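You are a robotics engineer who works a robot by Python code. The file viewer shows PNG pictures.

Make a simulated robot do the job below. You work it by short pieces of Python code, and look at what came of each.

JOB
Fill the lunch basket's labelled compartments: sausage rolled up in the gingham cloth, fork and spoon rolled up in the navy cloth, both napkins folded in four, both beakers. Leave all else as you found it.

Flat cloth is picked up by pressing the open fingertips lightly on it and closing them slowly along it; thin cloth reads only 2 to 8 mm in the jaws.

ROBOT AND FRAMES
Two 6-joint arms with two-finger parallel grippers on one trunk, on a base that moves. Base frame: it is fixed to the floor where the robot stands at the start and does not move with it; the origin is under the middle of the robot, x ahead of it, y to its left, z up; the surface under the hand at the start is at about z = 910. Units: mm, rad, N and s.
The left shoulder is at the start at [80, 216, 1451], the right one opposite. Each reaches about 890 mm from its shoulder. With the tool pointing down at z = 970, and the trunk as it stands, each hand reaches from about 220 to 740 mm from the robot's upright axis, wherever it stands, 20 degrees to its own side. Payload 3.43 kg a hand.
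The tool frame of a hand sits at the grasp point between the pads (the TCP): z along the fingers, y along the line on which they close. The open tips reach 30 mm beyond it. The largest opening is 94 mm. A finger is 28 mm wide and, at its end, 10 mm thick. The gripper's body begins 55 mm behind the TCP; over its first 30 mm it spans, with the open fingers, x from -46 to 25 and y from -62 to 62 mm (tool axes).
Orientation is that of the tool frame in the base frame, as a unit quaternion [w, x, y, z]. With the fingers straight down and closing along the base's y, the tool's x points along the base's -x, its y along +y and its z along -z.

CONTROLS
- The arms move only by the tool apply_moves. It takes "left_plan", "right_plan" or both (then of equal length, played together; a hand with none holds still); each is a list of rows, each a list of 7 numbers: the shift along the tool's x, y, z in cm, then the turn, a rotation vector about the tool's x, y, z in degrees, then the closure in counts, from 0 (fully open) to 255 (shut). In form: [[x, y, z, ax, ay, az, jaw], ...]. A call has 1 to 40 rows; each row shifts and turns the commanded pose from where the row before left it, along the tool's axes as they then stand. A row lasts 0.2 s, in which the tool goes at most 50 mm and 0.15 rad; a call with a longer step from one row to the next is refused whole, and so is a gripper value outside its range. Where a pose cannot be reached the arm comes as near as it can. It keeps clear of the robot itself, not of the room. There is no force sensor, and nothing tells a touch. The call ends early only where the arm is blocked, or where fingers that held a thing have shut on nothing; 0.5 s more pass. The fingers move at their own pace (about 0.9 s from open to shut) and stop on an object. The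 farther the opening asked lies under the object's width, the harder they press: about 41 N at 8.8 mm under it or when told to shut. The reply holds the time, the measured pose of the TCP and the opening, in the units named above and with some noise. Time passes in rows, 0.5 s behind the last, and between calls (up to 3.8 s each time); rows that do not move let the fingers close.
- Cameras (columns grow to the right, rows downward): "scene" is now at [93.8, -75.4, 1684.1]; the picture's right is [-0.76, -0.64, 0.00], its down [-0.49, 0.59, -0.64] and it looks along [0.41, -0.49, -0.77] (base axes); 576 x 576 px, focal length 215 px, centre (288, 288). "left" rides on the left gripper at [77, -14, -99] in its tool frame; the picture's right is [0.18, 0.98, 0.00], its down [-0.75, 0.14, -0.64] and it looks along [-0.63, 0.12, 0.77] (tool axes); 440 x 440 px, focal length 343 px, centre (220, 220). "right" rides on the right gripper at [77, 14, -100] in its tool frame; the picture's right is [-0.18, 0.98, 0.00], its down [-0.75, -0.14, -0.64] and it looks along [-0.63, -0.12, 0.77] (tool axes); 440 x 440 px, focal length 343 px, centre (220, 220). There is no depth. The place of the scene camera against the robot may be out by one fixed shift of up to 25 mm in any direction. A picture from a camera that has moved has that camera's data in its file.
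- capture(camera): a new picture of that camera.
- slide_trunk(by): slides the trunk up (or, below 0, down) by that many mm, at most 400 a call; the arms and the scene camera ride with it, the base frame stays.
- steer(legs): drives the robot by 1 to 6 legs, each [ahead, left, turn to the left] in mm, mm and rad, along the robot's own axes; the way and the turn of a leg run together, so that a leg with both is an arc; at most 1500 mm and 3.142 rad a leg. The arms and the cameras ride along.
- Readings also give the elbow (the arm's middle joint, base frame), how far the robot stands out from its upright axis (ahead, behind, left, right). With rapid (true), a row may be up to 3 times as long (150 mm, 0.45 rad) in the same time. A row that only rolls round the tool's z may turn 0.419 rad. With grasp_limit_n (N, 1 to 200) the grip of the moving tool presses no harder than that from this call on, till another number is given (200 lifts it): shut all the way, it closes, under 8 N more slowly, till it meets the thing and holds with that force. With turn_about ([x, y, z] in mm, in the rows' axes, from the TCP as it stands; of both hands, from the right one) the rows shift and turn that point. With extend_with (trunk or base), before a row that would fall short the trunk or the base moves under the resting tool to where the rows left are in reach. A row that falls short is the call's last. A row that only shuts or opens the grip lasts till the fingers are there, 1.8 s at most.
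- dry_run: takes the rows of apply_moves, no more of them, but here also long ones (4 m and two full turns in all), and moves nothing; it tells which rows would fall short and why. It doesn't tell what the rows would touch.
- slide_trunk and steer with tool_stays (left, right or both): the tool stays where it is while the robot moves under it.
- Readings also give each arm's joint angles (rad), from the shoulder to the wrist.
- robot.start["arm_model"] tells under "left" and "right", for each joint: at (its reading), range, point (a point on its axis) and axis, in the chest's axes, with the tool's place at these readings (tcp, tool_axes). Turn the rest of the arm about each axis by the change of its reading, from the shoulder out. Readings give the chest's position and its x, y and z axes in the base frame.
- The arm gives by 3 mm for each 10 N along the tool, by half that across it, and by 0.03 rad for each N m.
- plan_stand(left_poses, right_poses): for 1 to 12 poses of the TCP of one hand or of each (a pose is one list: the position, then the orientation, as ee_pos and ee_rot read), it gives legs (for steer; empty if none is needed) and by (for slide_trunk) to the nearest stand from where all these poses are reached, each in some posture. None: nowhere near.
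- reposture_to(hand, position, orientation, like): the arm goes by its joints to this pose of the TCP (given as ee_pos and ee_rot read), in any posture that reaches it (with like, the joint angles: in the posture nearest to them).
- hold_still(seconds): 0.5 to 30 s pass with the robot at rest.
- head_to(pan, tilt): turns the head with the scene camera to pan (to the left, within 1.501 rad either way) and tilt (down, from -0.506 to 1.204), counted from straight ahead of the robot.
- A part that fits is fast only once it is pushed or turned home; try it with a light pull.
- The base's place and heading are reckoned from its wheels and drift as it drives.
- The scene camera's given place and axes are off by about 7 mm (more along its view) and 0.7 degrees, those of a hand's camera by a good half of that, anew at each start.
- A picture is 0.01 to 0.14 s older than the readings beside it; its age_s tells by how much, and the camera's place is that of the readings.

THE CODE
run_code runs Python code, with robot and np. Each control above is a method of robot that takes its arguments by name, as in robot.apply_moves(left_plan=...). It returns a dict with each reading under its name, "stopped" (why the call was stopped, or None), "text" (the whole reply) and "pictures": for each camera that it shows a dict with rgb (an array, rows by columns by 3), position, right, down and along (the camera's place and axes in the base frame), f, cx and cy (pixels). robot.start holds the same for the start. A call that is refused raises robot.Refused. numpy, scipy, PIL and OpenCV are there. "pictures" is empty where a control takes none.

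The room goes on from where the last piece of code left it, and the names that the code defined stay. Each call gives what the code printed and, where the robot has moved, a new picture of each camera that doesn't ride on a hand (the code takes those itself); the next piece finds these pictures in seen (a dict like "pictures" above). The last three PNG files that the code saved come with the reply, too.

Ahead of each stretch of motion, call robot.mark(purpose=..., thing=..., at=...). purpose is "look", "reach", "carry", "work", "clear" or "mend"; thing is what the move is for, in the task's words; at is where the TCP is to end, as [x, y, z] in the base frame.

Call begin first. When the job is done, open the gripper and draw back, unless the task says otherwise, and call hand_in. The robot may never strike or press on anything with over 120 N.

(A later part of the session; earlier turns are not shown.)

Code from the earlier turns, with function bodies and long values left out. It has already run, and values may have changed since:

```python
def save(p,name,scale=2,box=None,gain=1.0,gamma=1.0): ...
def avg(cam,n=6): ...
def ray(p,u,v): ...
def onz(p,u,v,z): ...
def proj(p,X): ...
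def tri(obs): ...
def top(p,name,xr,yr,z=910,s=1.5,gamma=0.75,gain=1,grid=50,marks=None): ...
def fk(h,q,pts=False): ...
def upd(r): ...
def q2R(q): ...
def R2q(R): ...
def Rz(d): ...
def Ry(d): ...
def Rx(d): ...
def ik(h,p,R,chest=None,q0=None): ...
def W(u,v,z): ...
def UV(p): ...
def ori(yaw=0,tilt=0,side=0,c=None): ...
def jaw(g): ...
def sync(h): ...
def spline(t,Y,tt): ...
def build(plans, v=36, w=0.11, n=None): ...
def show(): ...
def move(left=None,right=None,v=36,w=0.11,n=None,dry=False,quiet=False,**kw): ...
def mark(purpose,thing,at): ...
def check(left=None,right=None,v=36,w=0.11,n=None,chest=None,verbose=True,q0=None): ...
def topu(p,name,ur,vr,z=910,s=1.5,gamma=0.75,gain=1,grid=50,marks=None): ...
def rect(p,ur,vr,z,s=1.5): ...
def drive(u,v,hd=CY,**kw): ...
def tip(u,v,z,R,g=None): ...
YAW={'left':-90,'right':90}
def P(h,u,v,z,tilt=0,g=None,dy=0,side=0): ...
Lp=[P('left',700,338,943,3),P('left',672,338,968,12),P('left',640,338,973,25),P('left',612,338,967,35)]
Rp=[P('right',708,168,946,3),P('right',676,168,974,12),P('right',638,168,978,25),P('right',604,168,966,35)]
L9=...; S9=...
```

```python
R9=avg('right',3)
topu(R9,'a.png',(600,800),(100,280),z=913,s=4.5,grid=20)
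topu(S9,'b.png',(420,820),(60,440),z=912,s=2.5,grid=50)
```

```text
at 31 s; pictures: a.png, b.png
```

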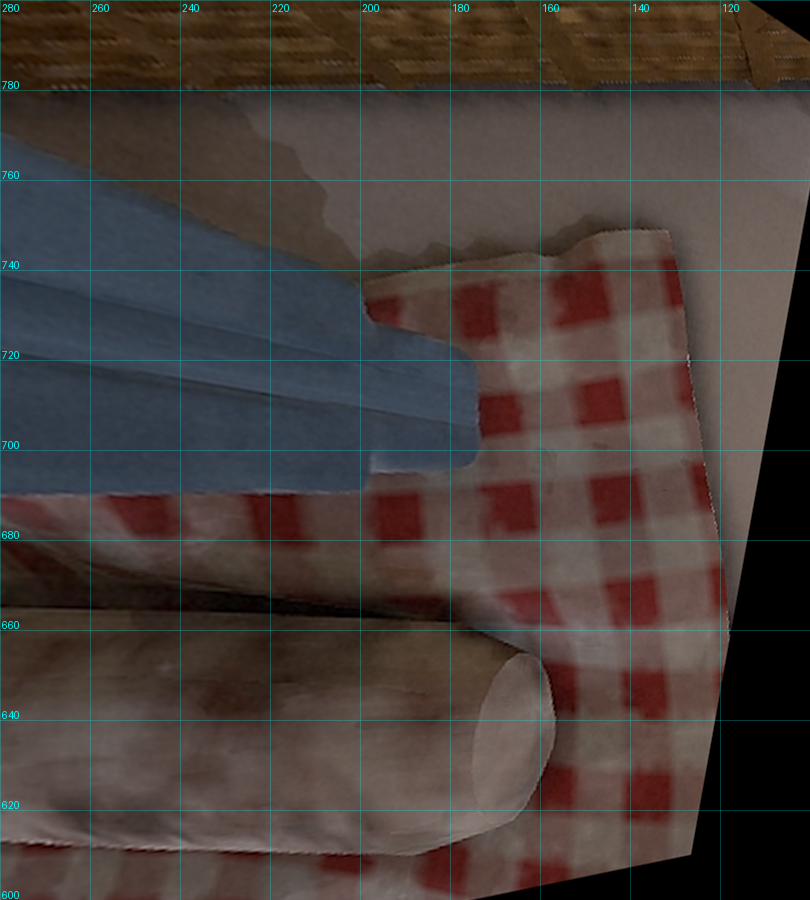

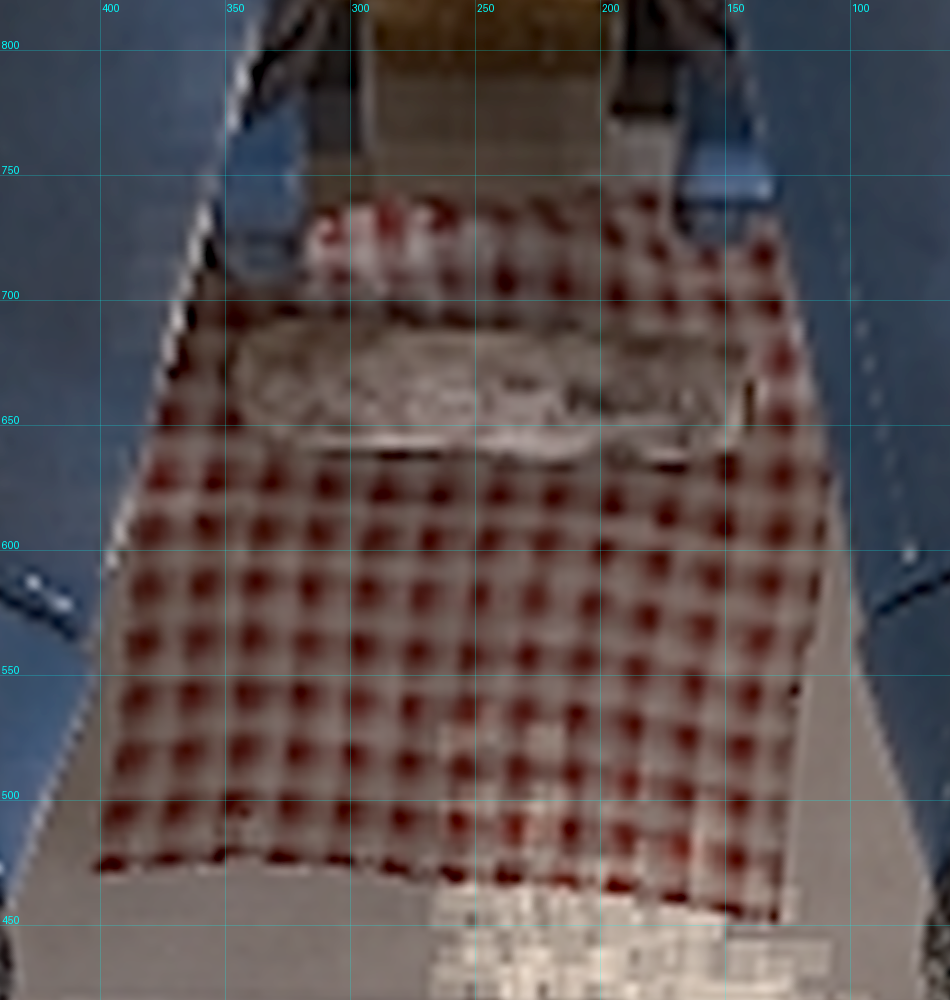

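```python
mark("mend","right grip on the gingham cloth's edge",W(715,168,939))
r=move(None,[(W(714,168,968),ori(90,0.5),43),(W(715,168,948),None,43),(W(715,168,938.6),None,43)],v=[10,15,6],n=[3,0,0])
r=move(None,[(W(702,168,938.6),None,0)],n=[10])
R9=avg('right',3);save(R9,'b.png',2,gamma=.8)
```

```text
7 rows t= 33.1
left uvz [694.9 337.  976.2] err [-0.6 -0.1  0.1] rot err [0. 0. 0.] gap 2.2 q [-0.28  0.35  0.    1.34 -0.02 -1.64 -1.29]
right uvz [715.1 167.8 941.5] err [ 0.1 -0.2  2.9] rot err [ 0.3 -0.1 -0. ] gap 42.9 q [-0.25  0.46  0.    1.07  0.   -1.52 -1.32]
10 rows t= 35.6
left uvz [695.4 337.3 975.9] err [-0.   0.2 -0.2] rot err [0. 0. 0.] gap 2.2 q [-0.28  0.35  0.    1.34 -0.02 -1.64 -1.29]
right uvz [703.8 168.6 941.4] err [1.8 0.6 2.8] rot err [ 0.2 -0.6 -0.1] gap 2.2 q [-0.26  0.41  0.    1.15  0.   -1.54 -1.32]
at 36 s; pictures: scene, b.png
```

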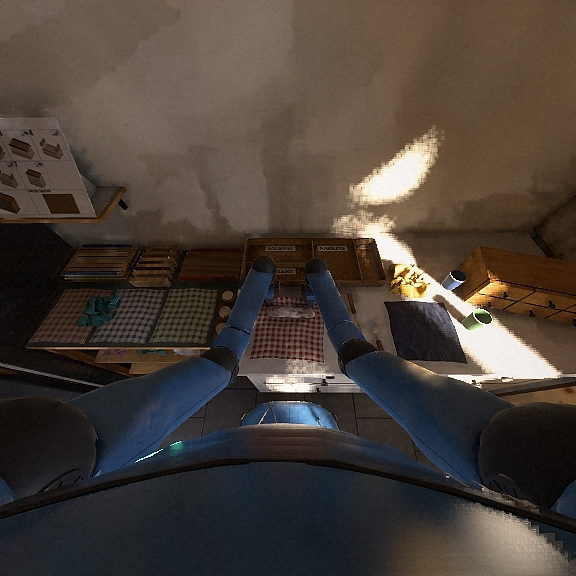

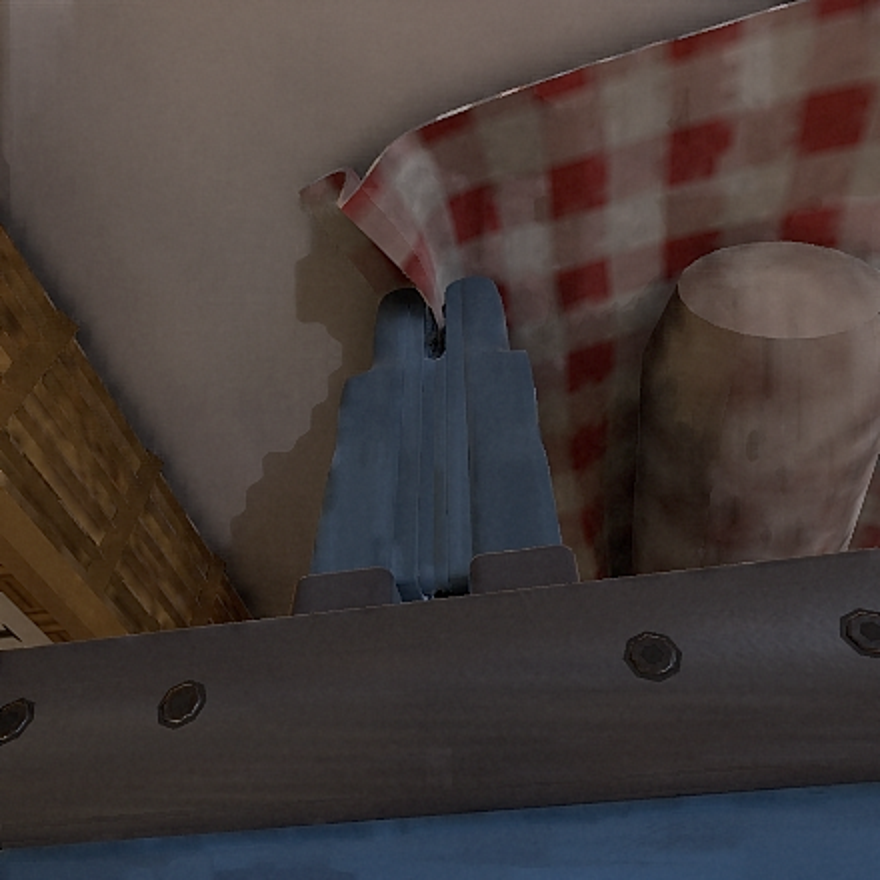

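```python
mark("work","roll the sausage up in the gingham cloth",W(594,168,992))
Lp=[P('left',696,338,946,3.5),P('left',672,338,967,12),P('left',642,338,972,25),P('left',614,338,967,35)]
Rp=[P('right',694,168,943,3),P('right',669,168,966,12),P('right',639,168,972,25),P('right',611,168,967,35)]
r=move(Lp,Rp,v=11)
def views(box=(245,270,335,370),sc=10):
    global RR,LL,SS
    RR=avg('right',2);LL=avg('left',2);SS=avg('scene',6)
    save(RR,'a.png',2,gamma=.8);save(LL,'b.png',2,gamma=.8);save(SS,'c.png',sc,box=box,gamma=.7)
views()
```

```text
16 rows t= 39.1
left uvz [596.4 338.2 992.4] err [-0.4  0.2  0.8] rot err [-0.1  0.1  0.1] gap 2.2 q [-0.48 -0.18  0.    1.92 -0.29 -1.2  -1.05]
right uvz [593.6 168.2 991.8] err [-0.2  0.2  0.2] rot err [-0.  -0.1 -0.1] gap 2.2 q [-0.46 -0.2   0.    1.94 -0.28 -1.19 -1.08]
at 39 s; pictures: scene, a.png, b.png, c.png
```

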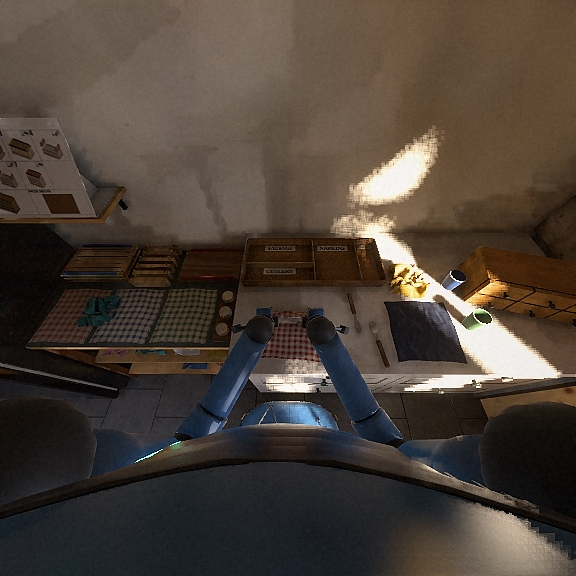

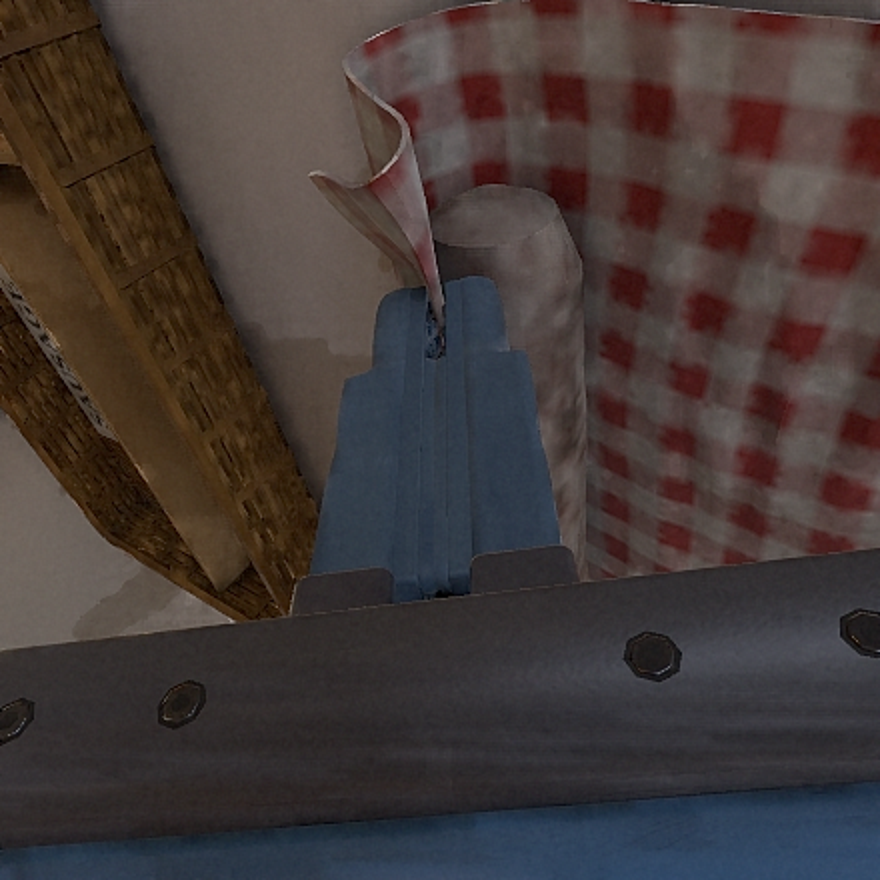

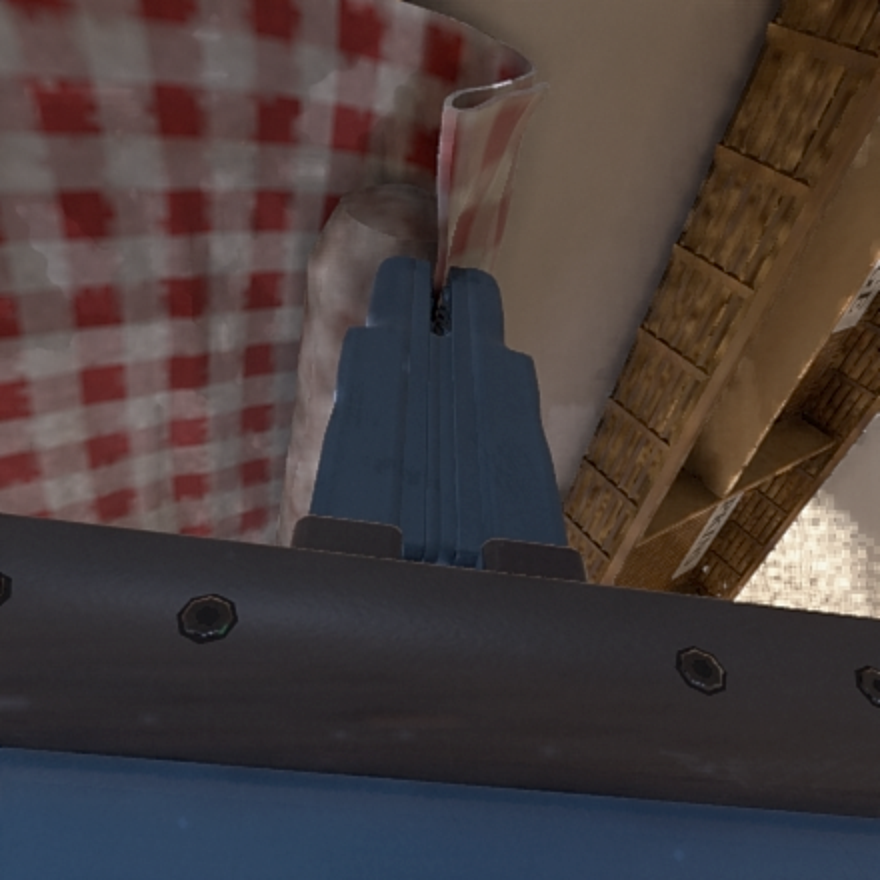

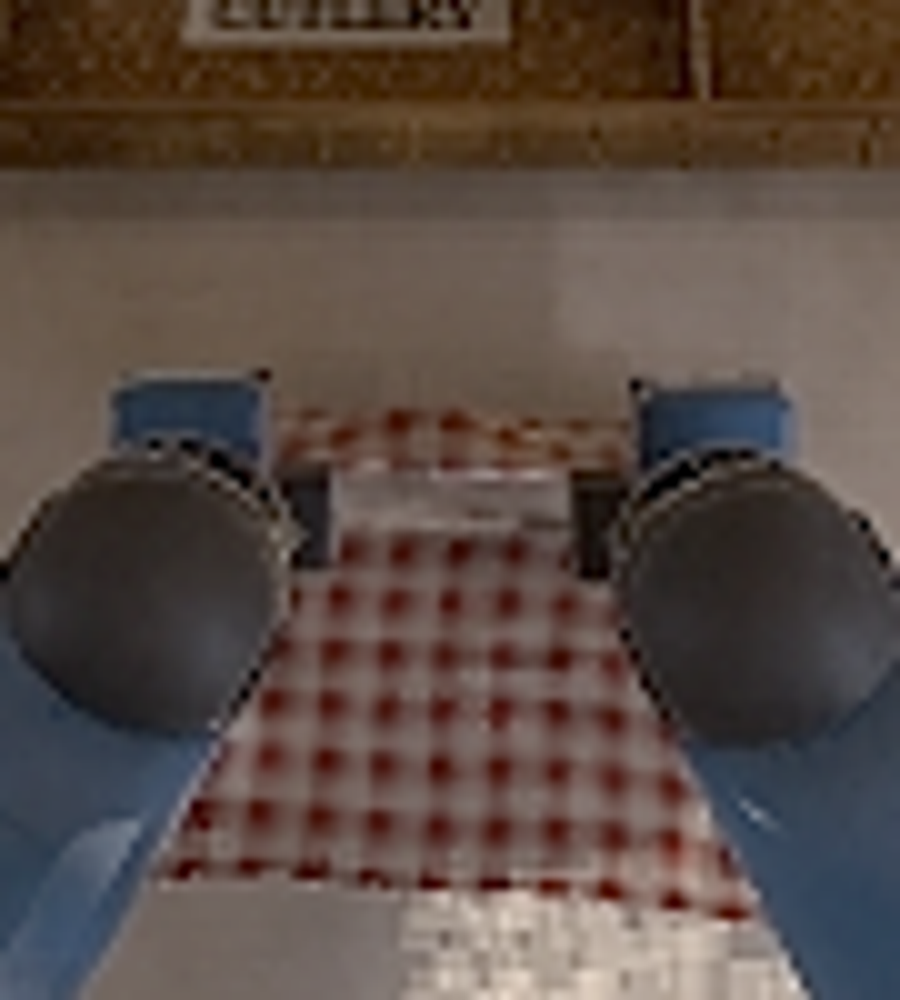

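```python
r=move([P('left',603,338,960,40)],[P('right',600,168,960,40)],v=6,quiet=True)
mark("reach","near edge of the gingham cloth",W(545,168,1010))
r=move([P('left',602,338,963,40,14),P('left',575,338,982,30,30),P('left',550,342,985,15,43)],[P('right',599,168,963,40,14),P('right',572,168,982,30,30),P('right',545,170,985,15,43)],v=[10,12,20],n=[3,0,0])
views()
```

```text
9 rows t= 42.9
left uvz [ 542.3  342.1 1014.4] err [0.  0.1 0.4] rot err [-0.  -0.1 -0. ] gap 43.7 q [-0.46 -0.14  0.    2.05 -0.12 -1.67 -1.13]
right uvz [ 537.1  170.  1013.7] err [-0.2 -0.  -0.3] rot err [ 0.2 -0.  -0.1] gap 43.7 q [-0.46 -0.16  0.    2.06 -0.11 -1.67 -1.14]
at 43 s; pictures: scene, a.png, b.png, c.png
```

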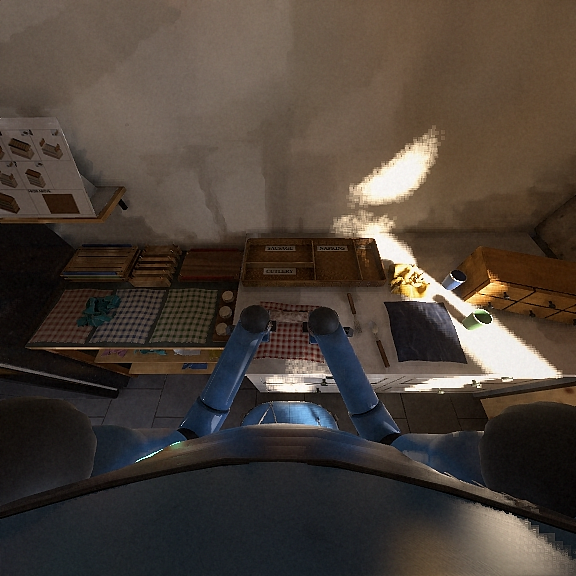

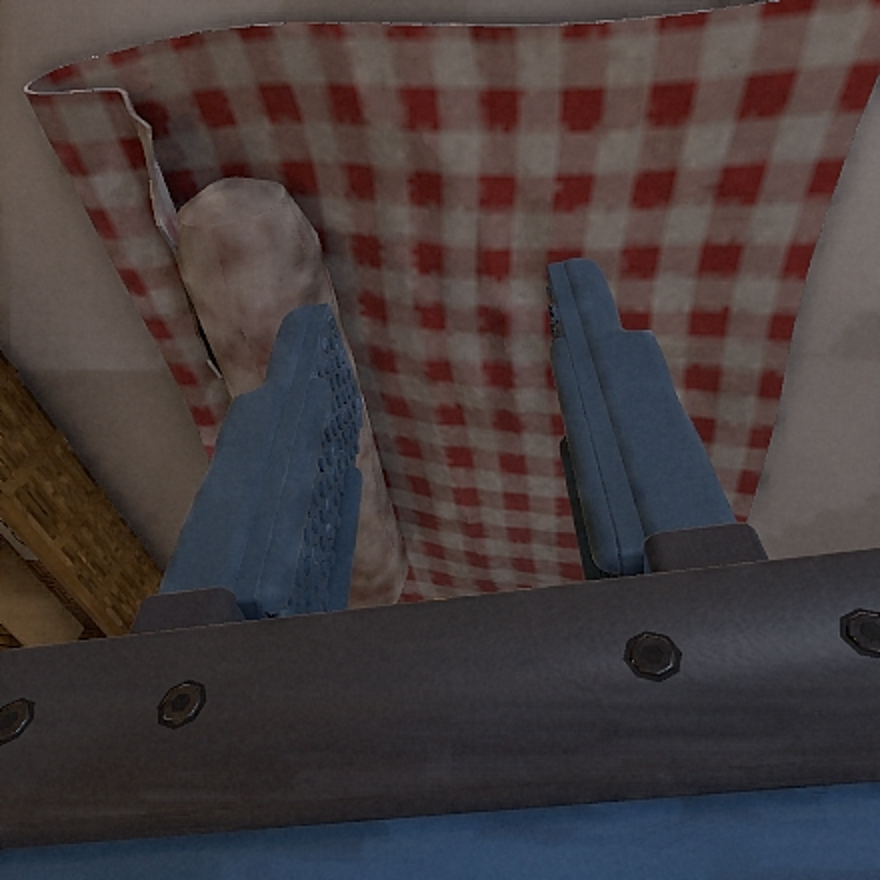

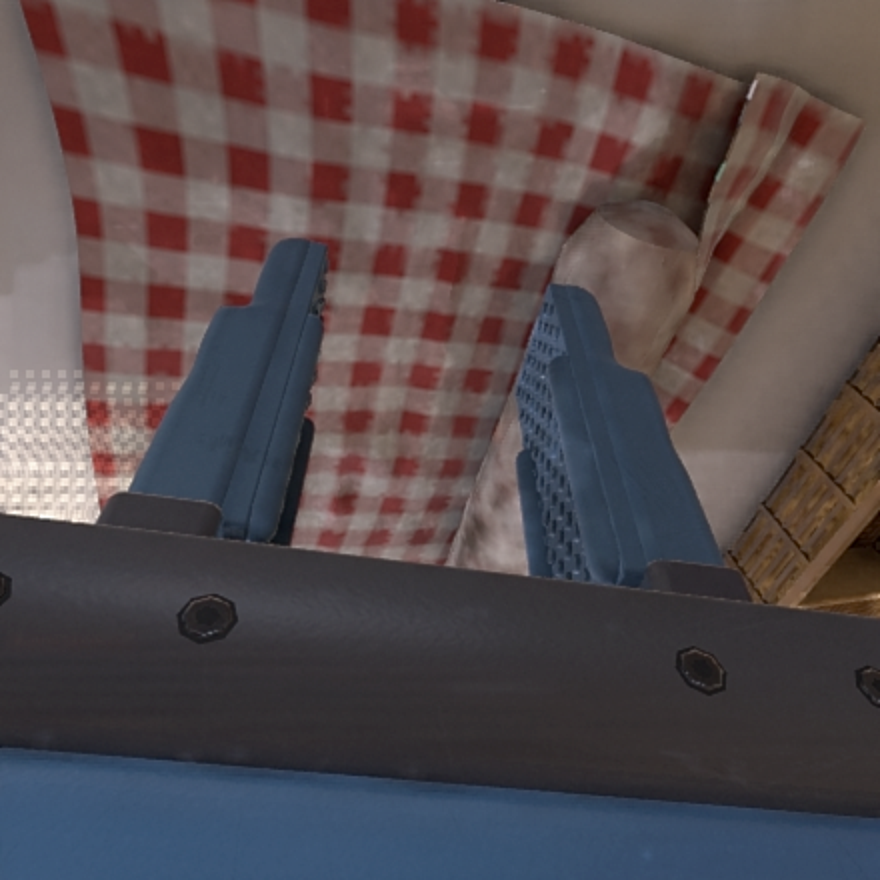

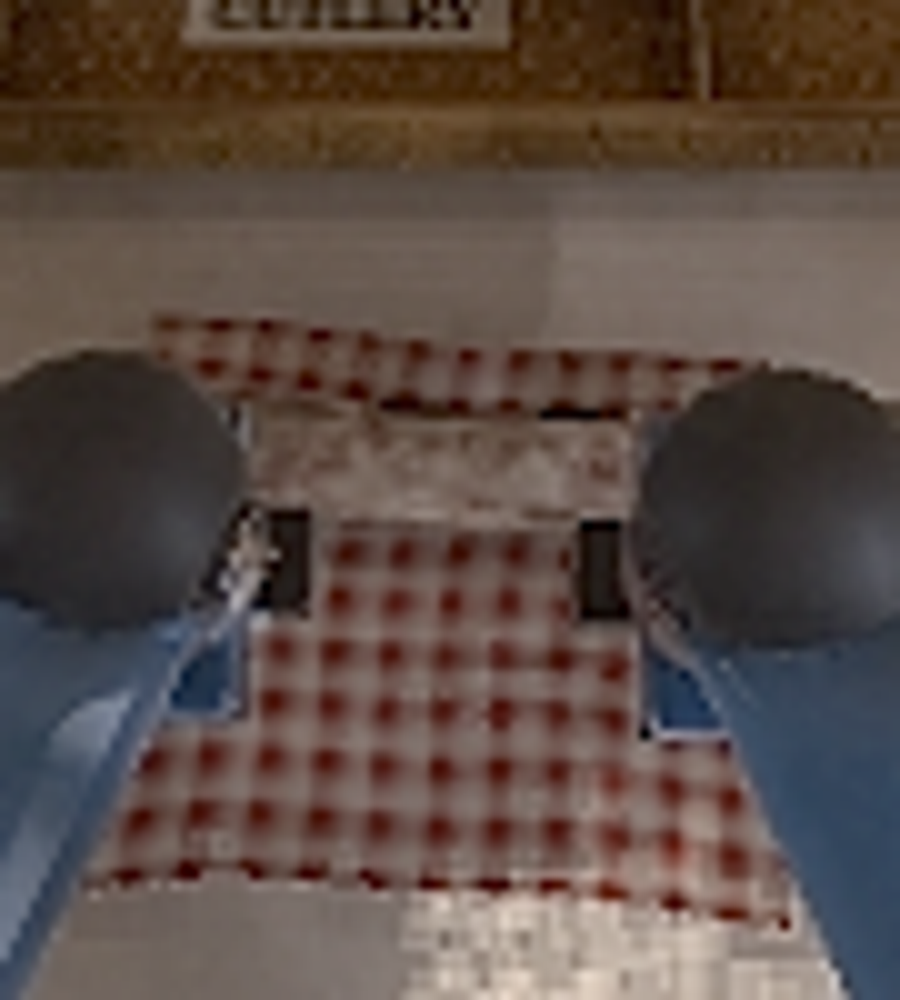

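```python
RR=avg('right',5);LL=avg('left',5)
topu(RR,'a.png',(440,740),(90,330),z=913,s=3.5,grid=20);topu(LL,'b.png',(440,740),(180,420),z=913,s=3.5,grid=20)
save(RR,'c.png',7,box=(0,0,180,200),gamma=.7)
print(UV(RR['position']),UV(LL['position']))
```

```text
[ 496.74200902   92.63463972 1106.1       ] [ 502.44746496  419.20686415 1107.1       ]
at 43 s; pictures: a.png, b.png, c.png
```

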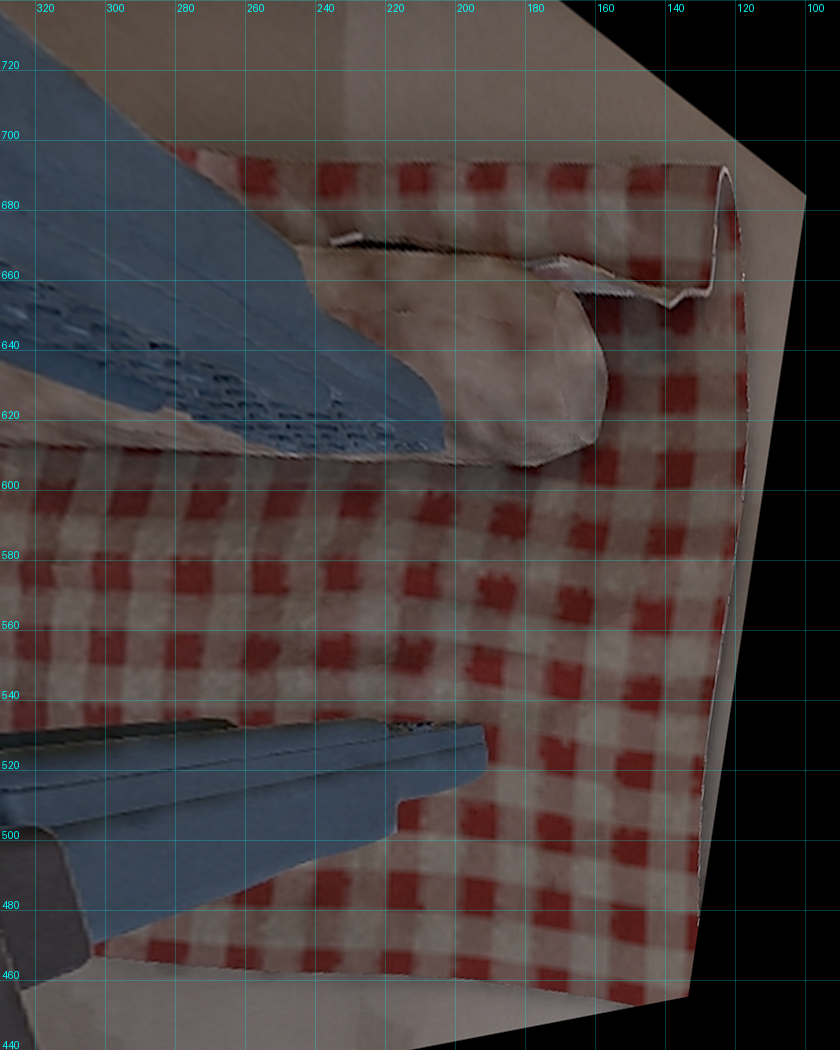

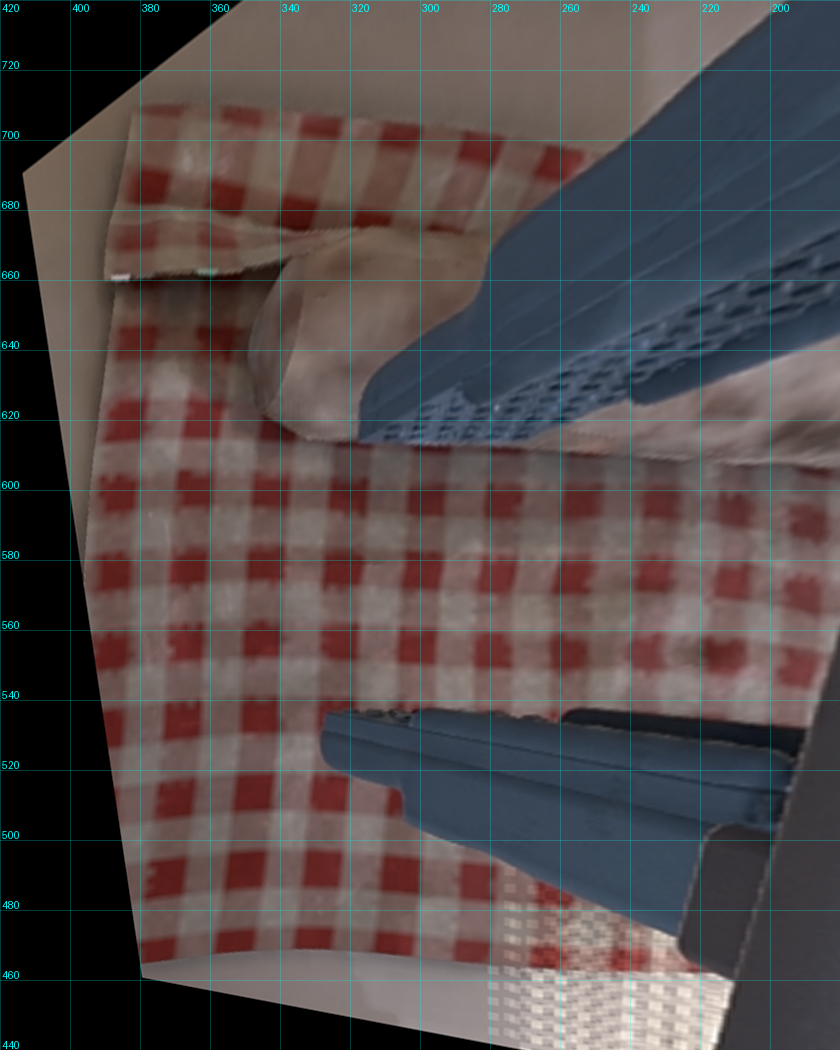

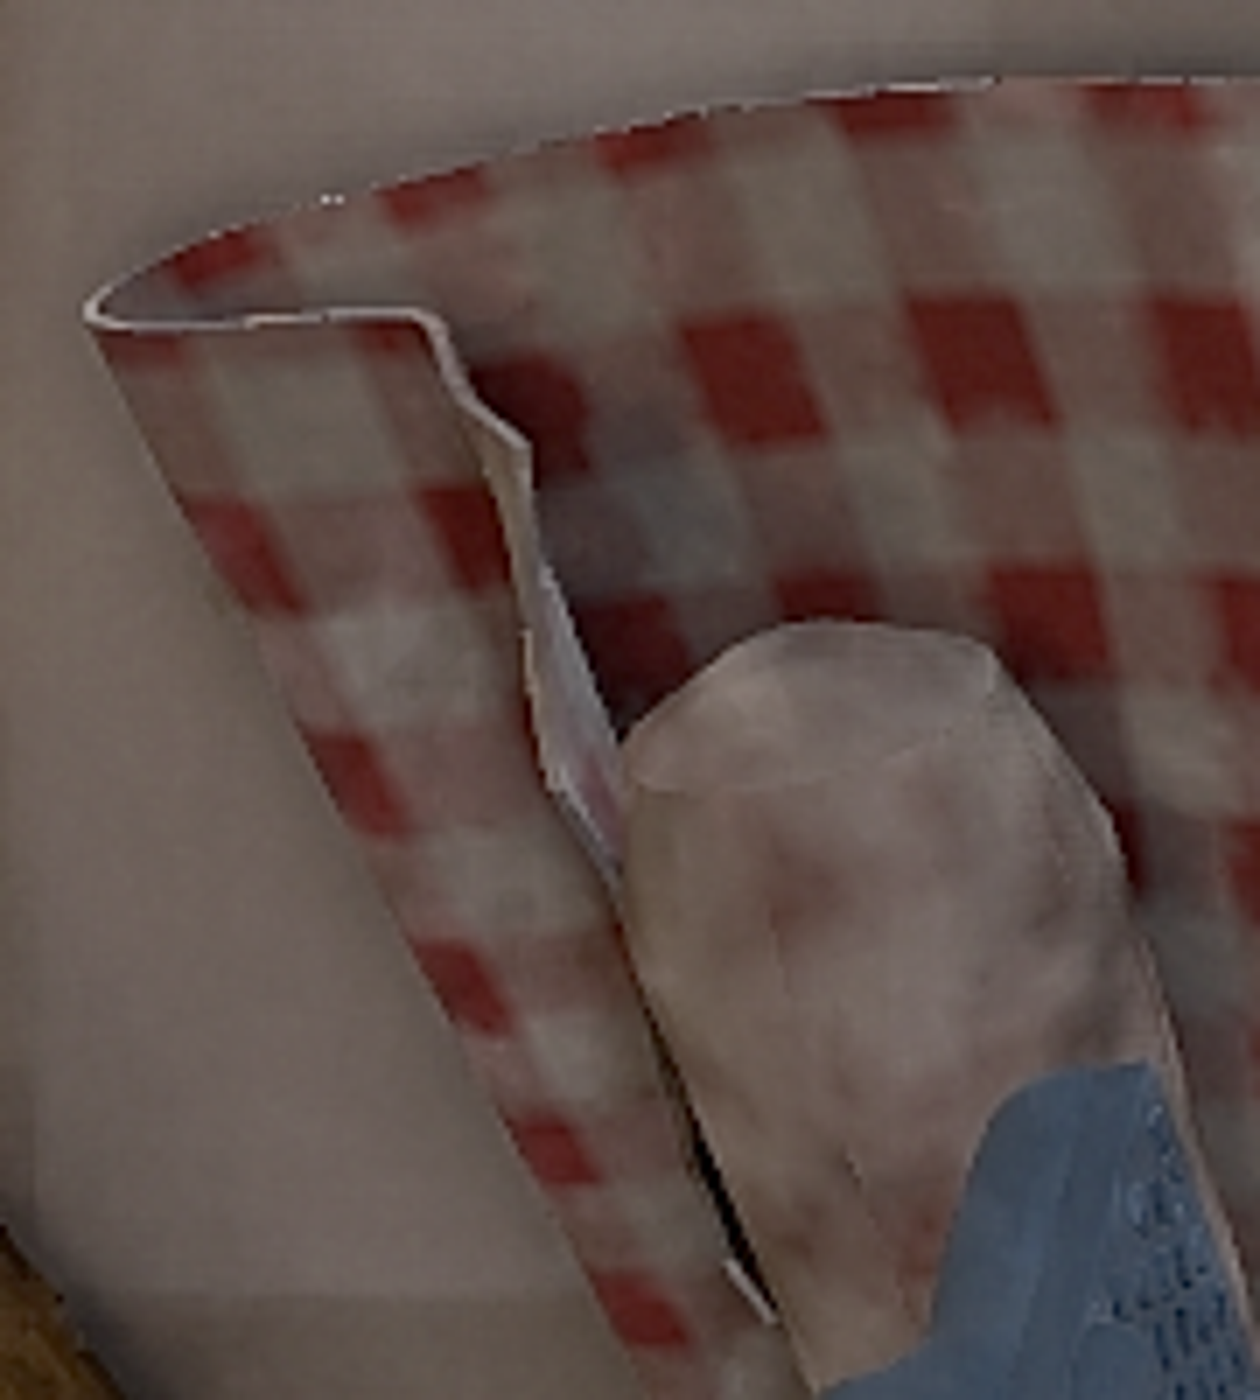

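```python
mark("mend","flap of the gingham cloth",W(610,135,950))
r=move([P('left',590,368,975,4),P('left',616,373,945,0),P('left',616,373,914,0)],[P('right',585,142,975,4),P('right',610,135,945,0),P('right',610,135,914,0)],v=[25,20,12])
views()
```

```text
9 rows t= 45.1
left uvz [616.3 373.3 943.7] err [ 0.3  0.3 -0.3] rot err [-0.2 -0.1 -0.1] gap 43.7 q [-0.24  0.13  0.    1.55  0.   -1.67 -1.32]
right uvz [610.1 135.1 944.1] err [0.1 0.1 0.1] rot err [ 0.2 -0.  -0. ] gap 43.7 q [-0.24  0.12  0.    1.56  0.   -1.68 -1.34]
at 45 s; pictures: scene, a.png, b.png, c.png
```

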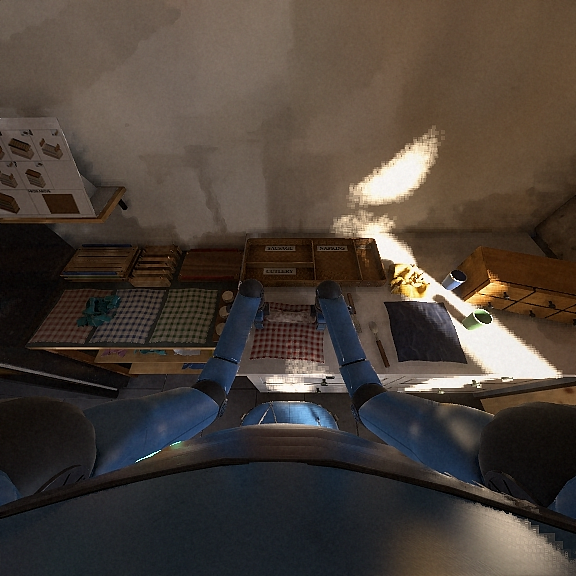

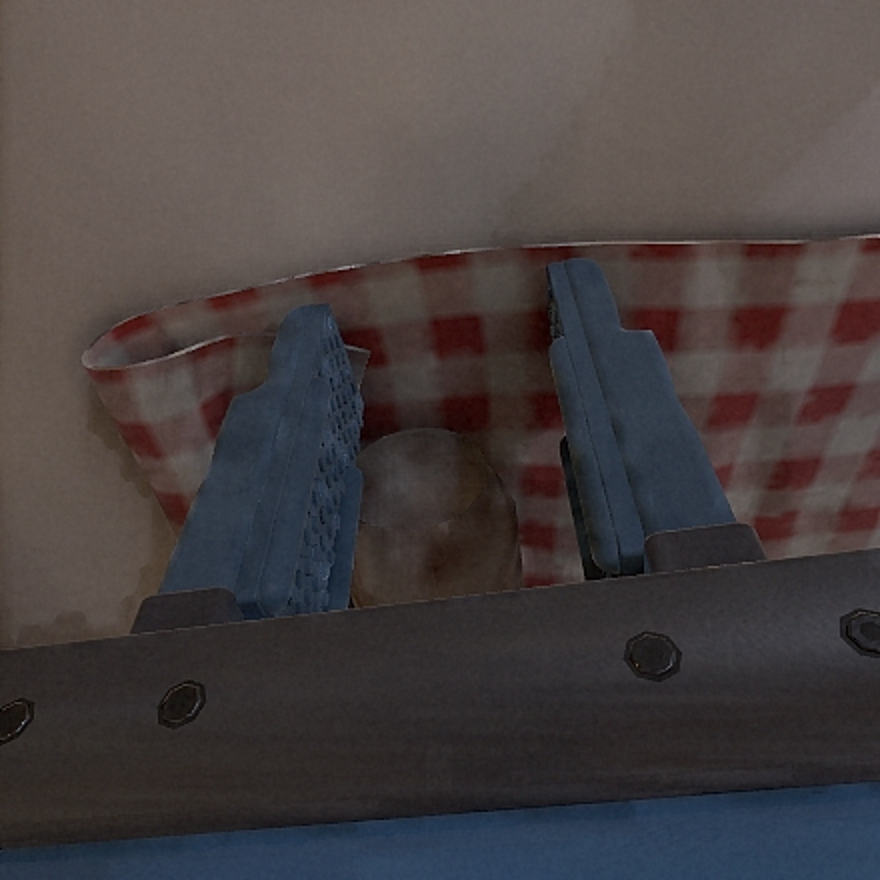

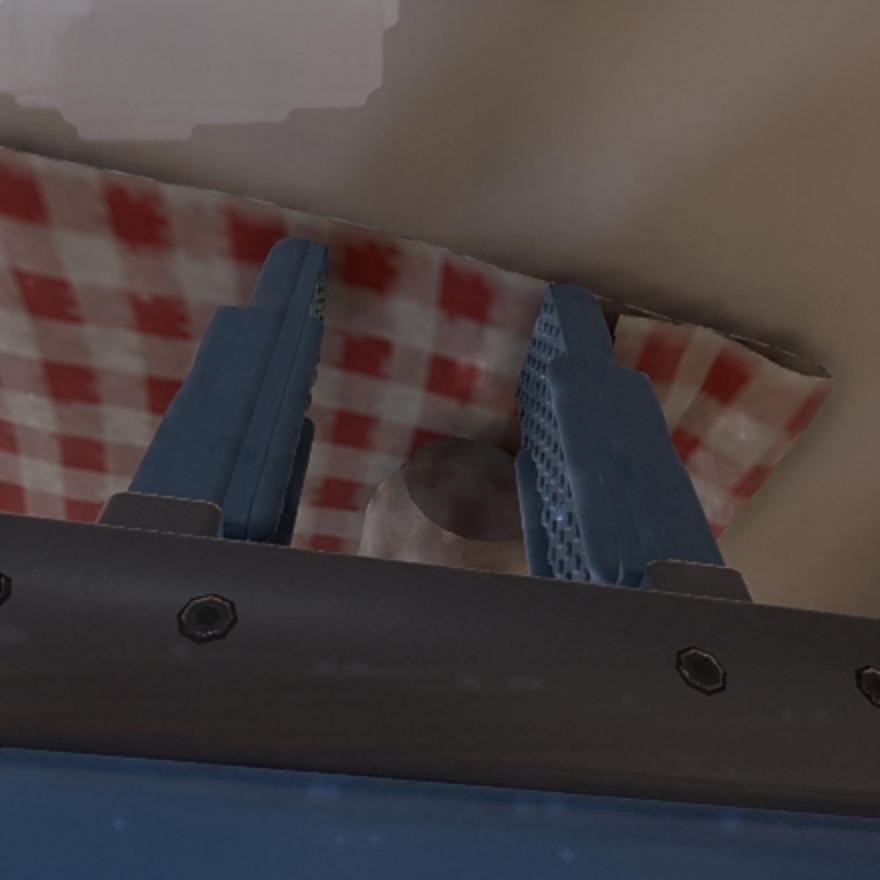

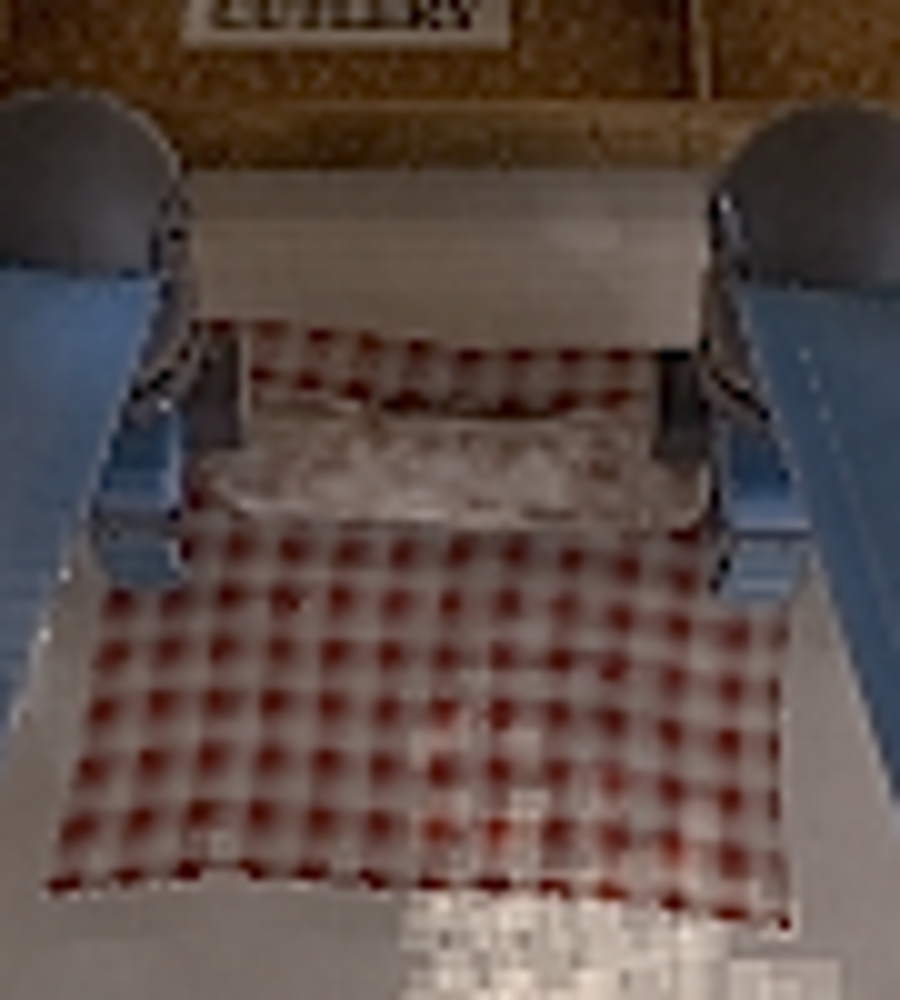

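```python
r=move(None,[P('right',604,135,940,0),P('right',584,135,935,0),P('right',584,135,913.6,0)],v=14,quiet=True)
RR=avg('right',2);save(RR,'d.png',2,gamma=.8)
```

```text
at 47 s; pictures: scene, d.png
```

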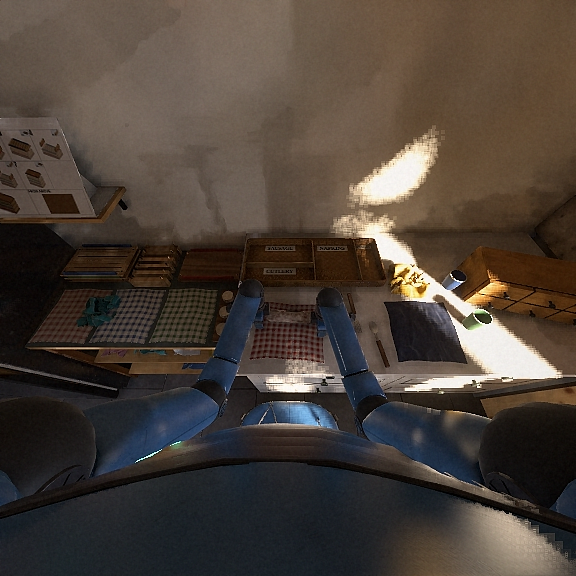

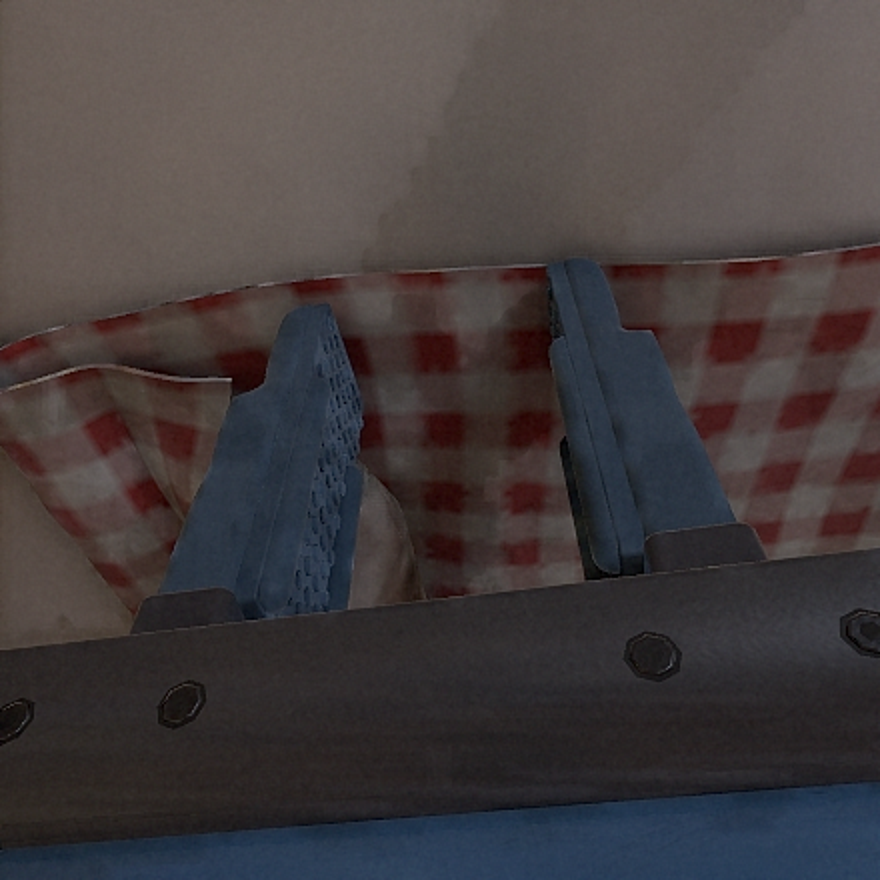

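```python
r=move([P('left',630,373,913.4,0),P('left',695,372,913.2,0),P('left',732,369,913.2,0)],[P('right',620,136,913.4,0),P('right',686,138,913.2,0),P('right',724,143,913.2,0)],v=14)
views()
```

```text
11 rows t= 49.2
left uvz [732.1 369.4 943.4] err [0.1 0.4 0.2] rot err [-0.2 -0.1 -0.1] gap 43.7 q [-0.2   0.49  0.    1.03  0.   -1.51 -1.37]
right uvz [724.8 142.9 942.9] err [ 0.8 -0.1 -0.3] rot err [ 0.1  0.1 -0. ] gap 43.7 q [-0.2   0.47  0.    1.05  0.   -1.52 -1.38]
at 49 s; pictures: scene, a.png, b.png, c.png
```

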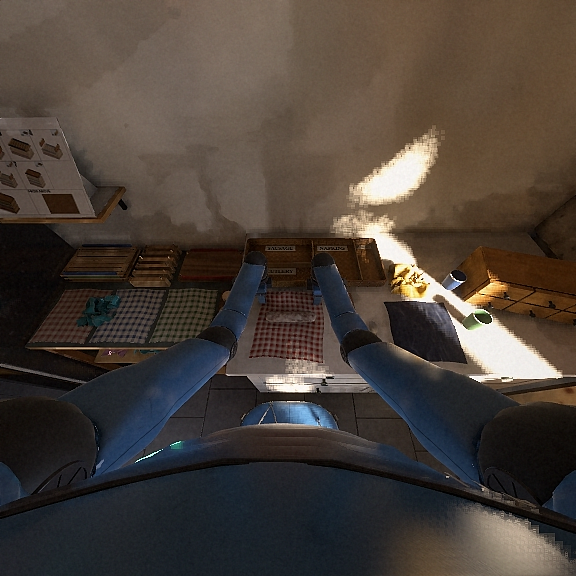

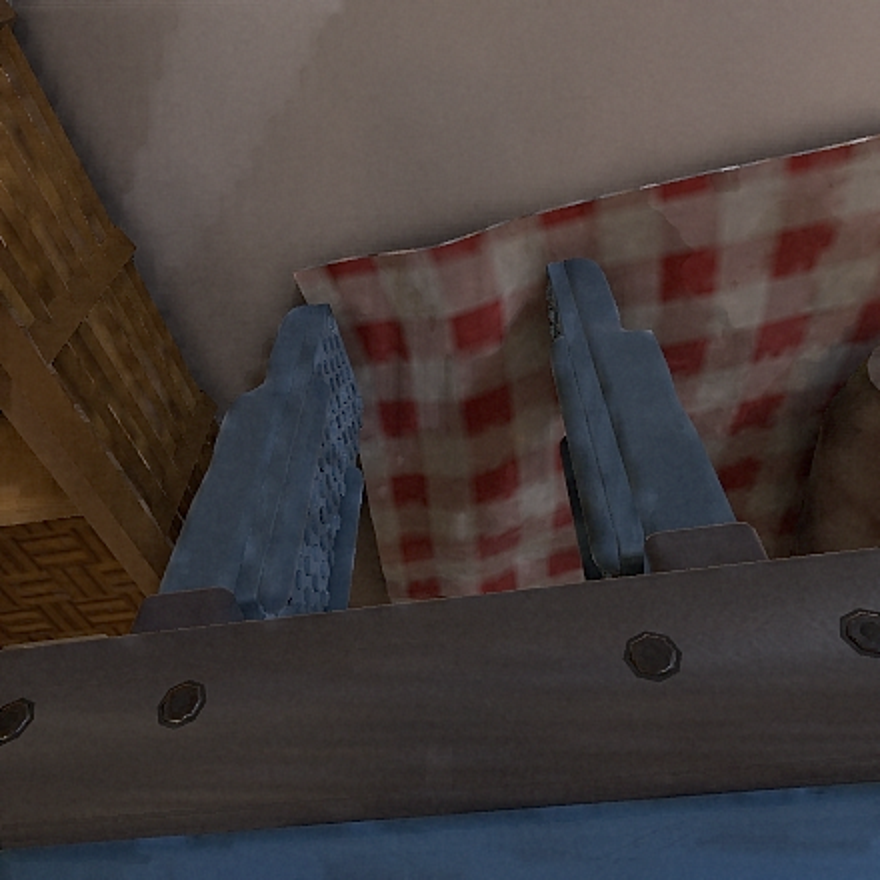

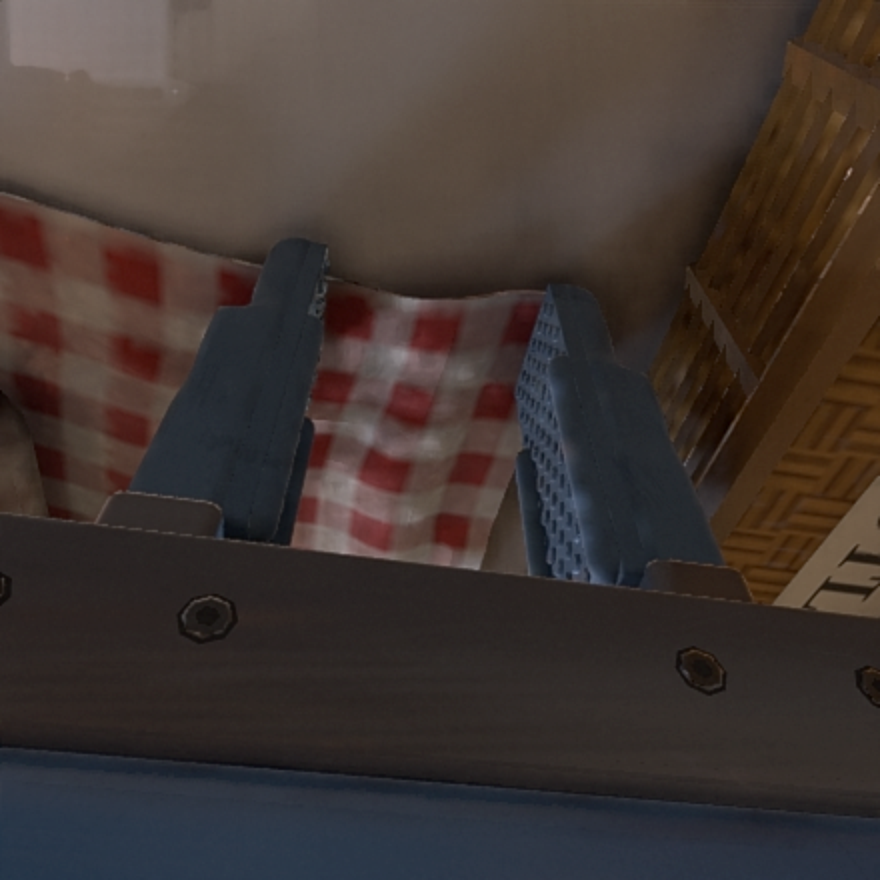

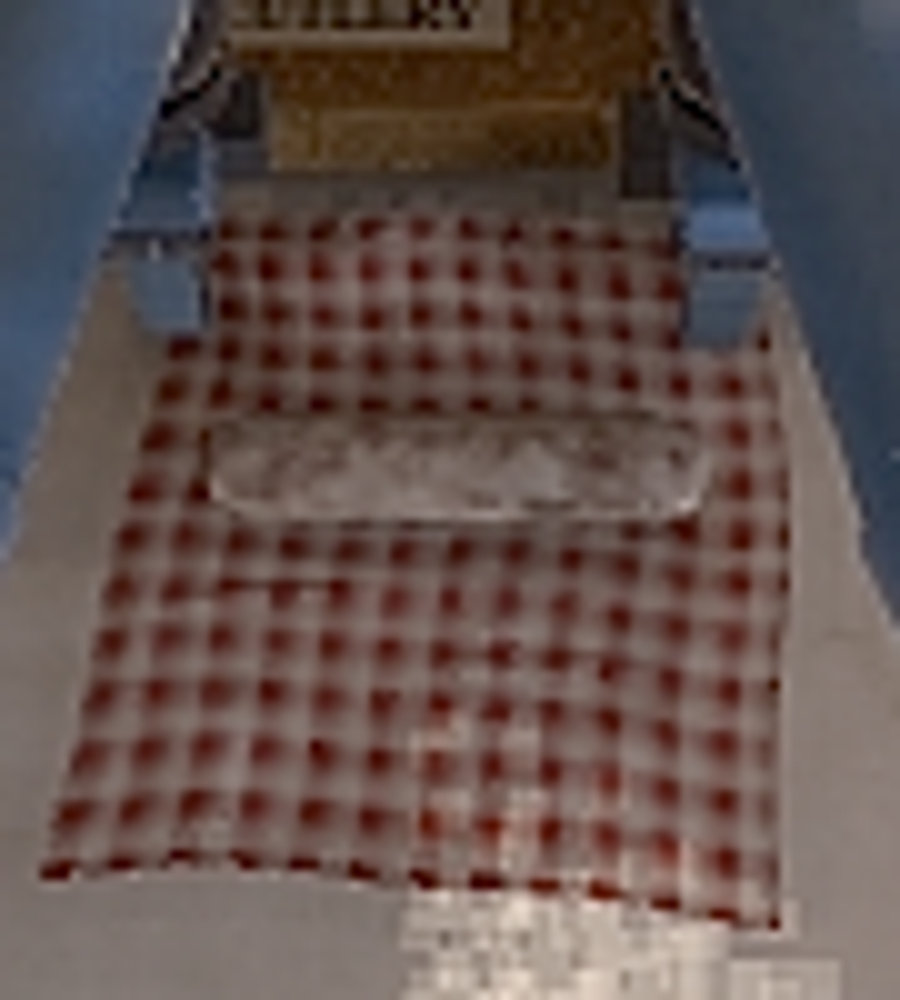

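```python
topu(RR,'a.png',(600,790),(100,260),z=912,s=4.5,grid=20);topu(LL,'b.png',(600,790),(250,410),z=912,s=4.5,grid=20)
topu(SS,'c.png',(420,820),(60,440),z=912,s=2.5,grid=50)
```

```text
at 49 s; pictures: a.png, b.png, c.png
```

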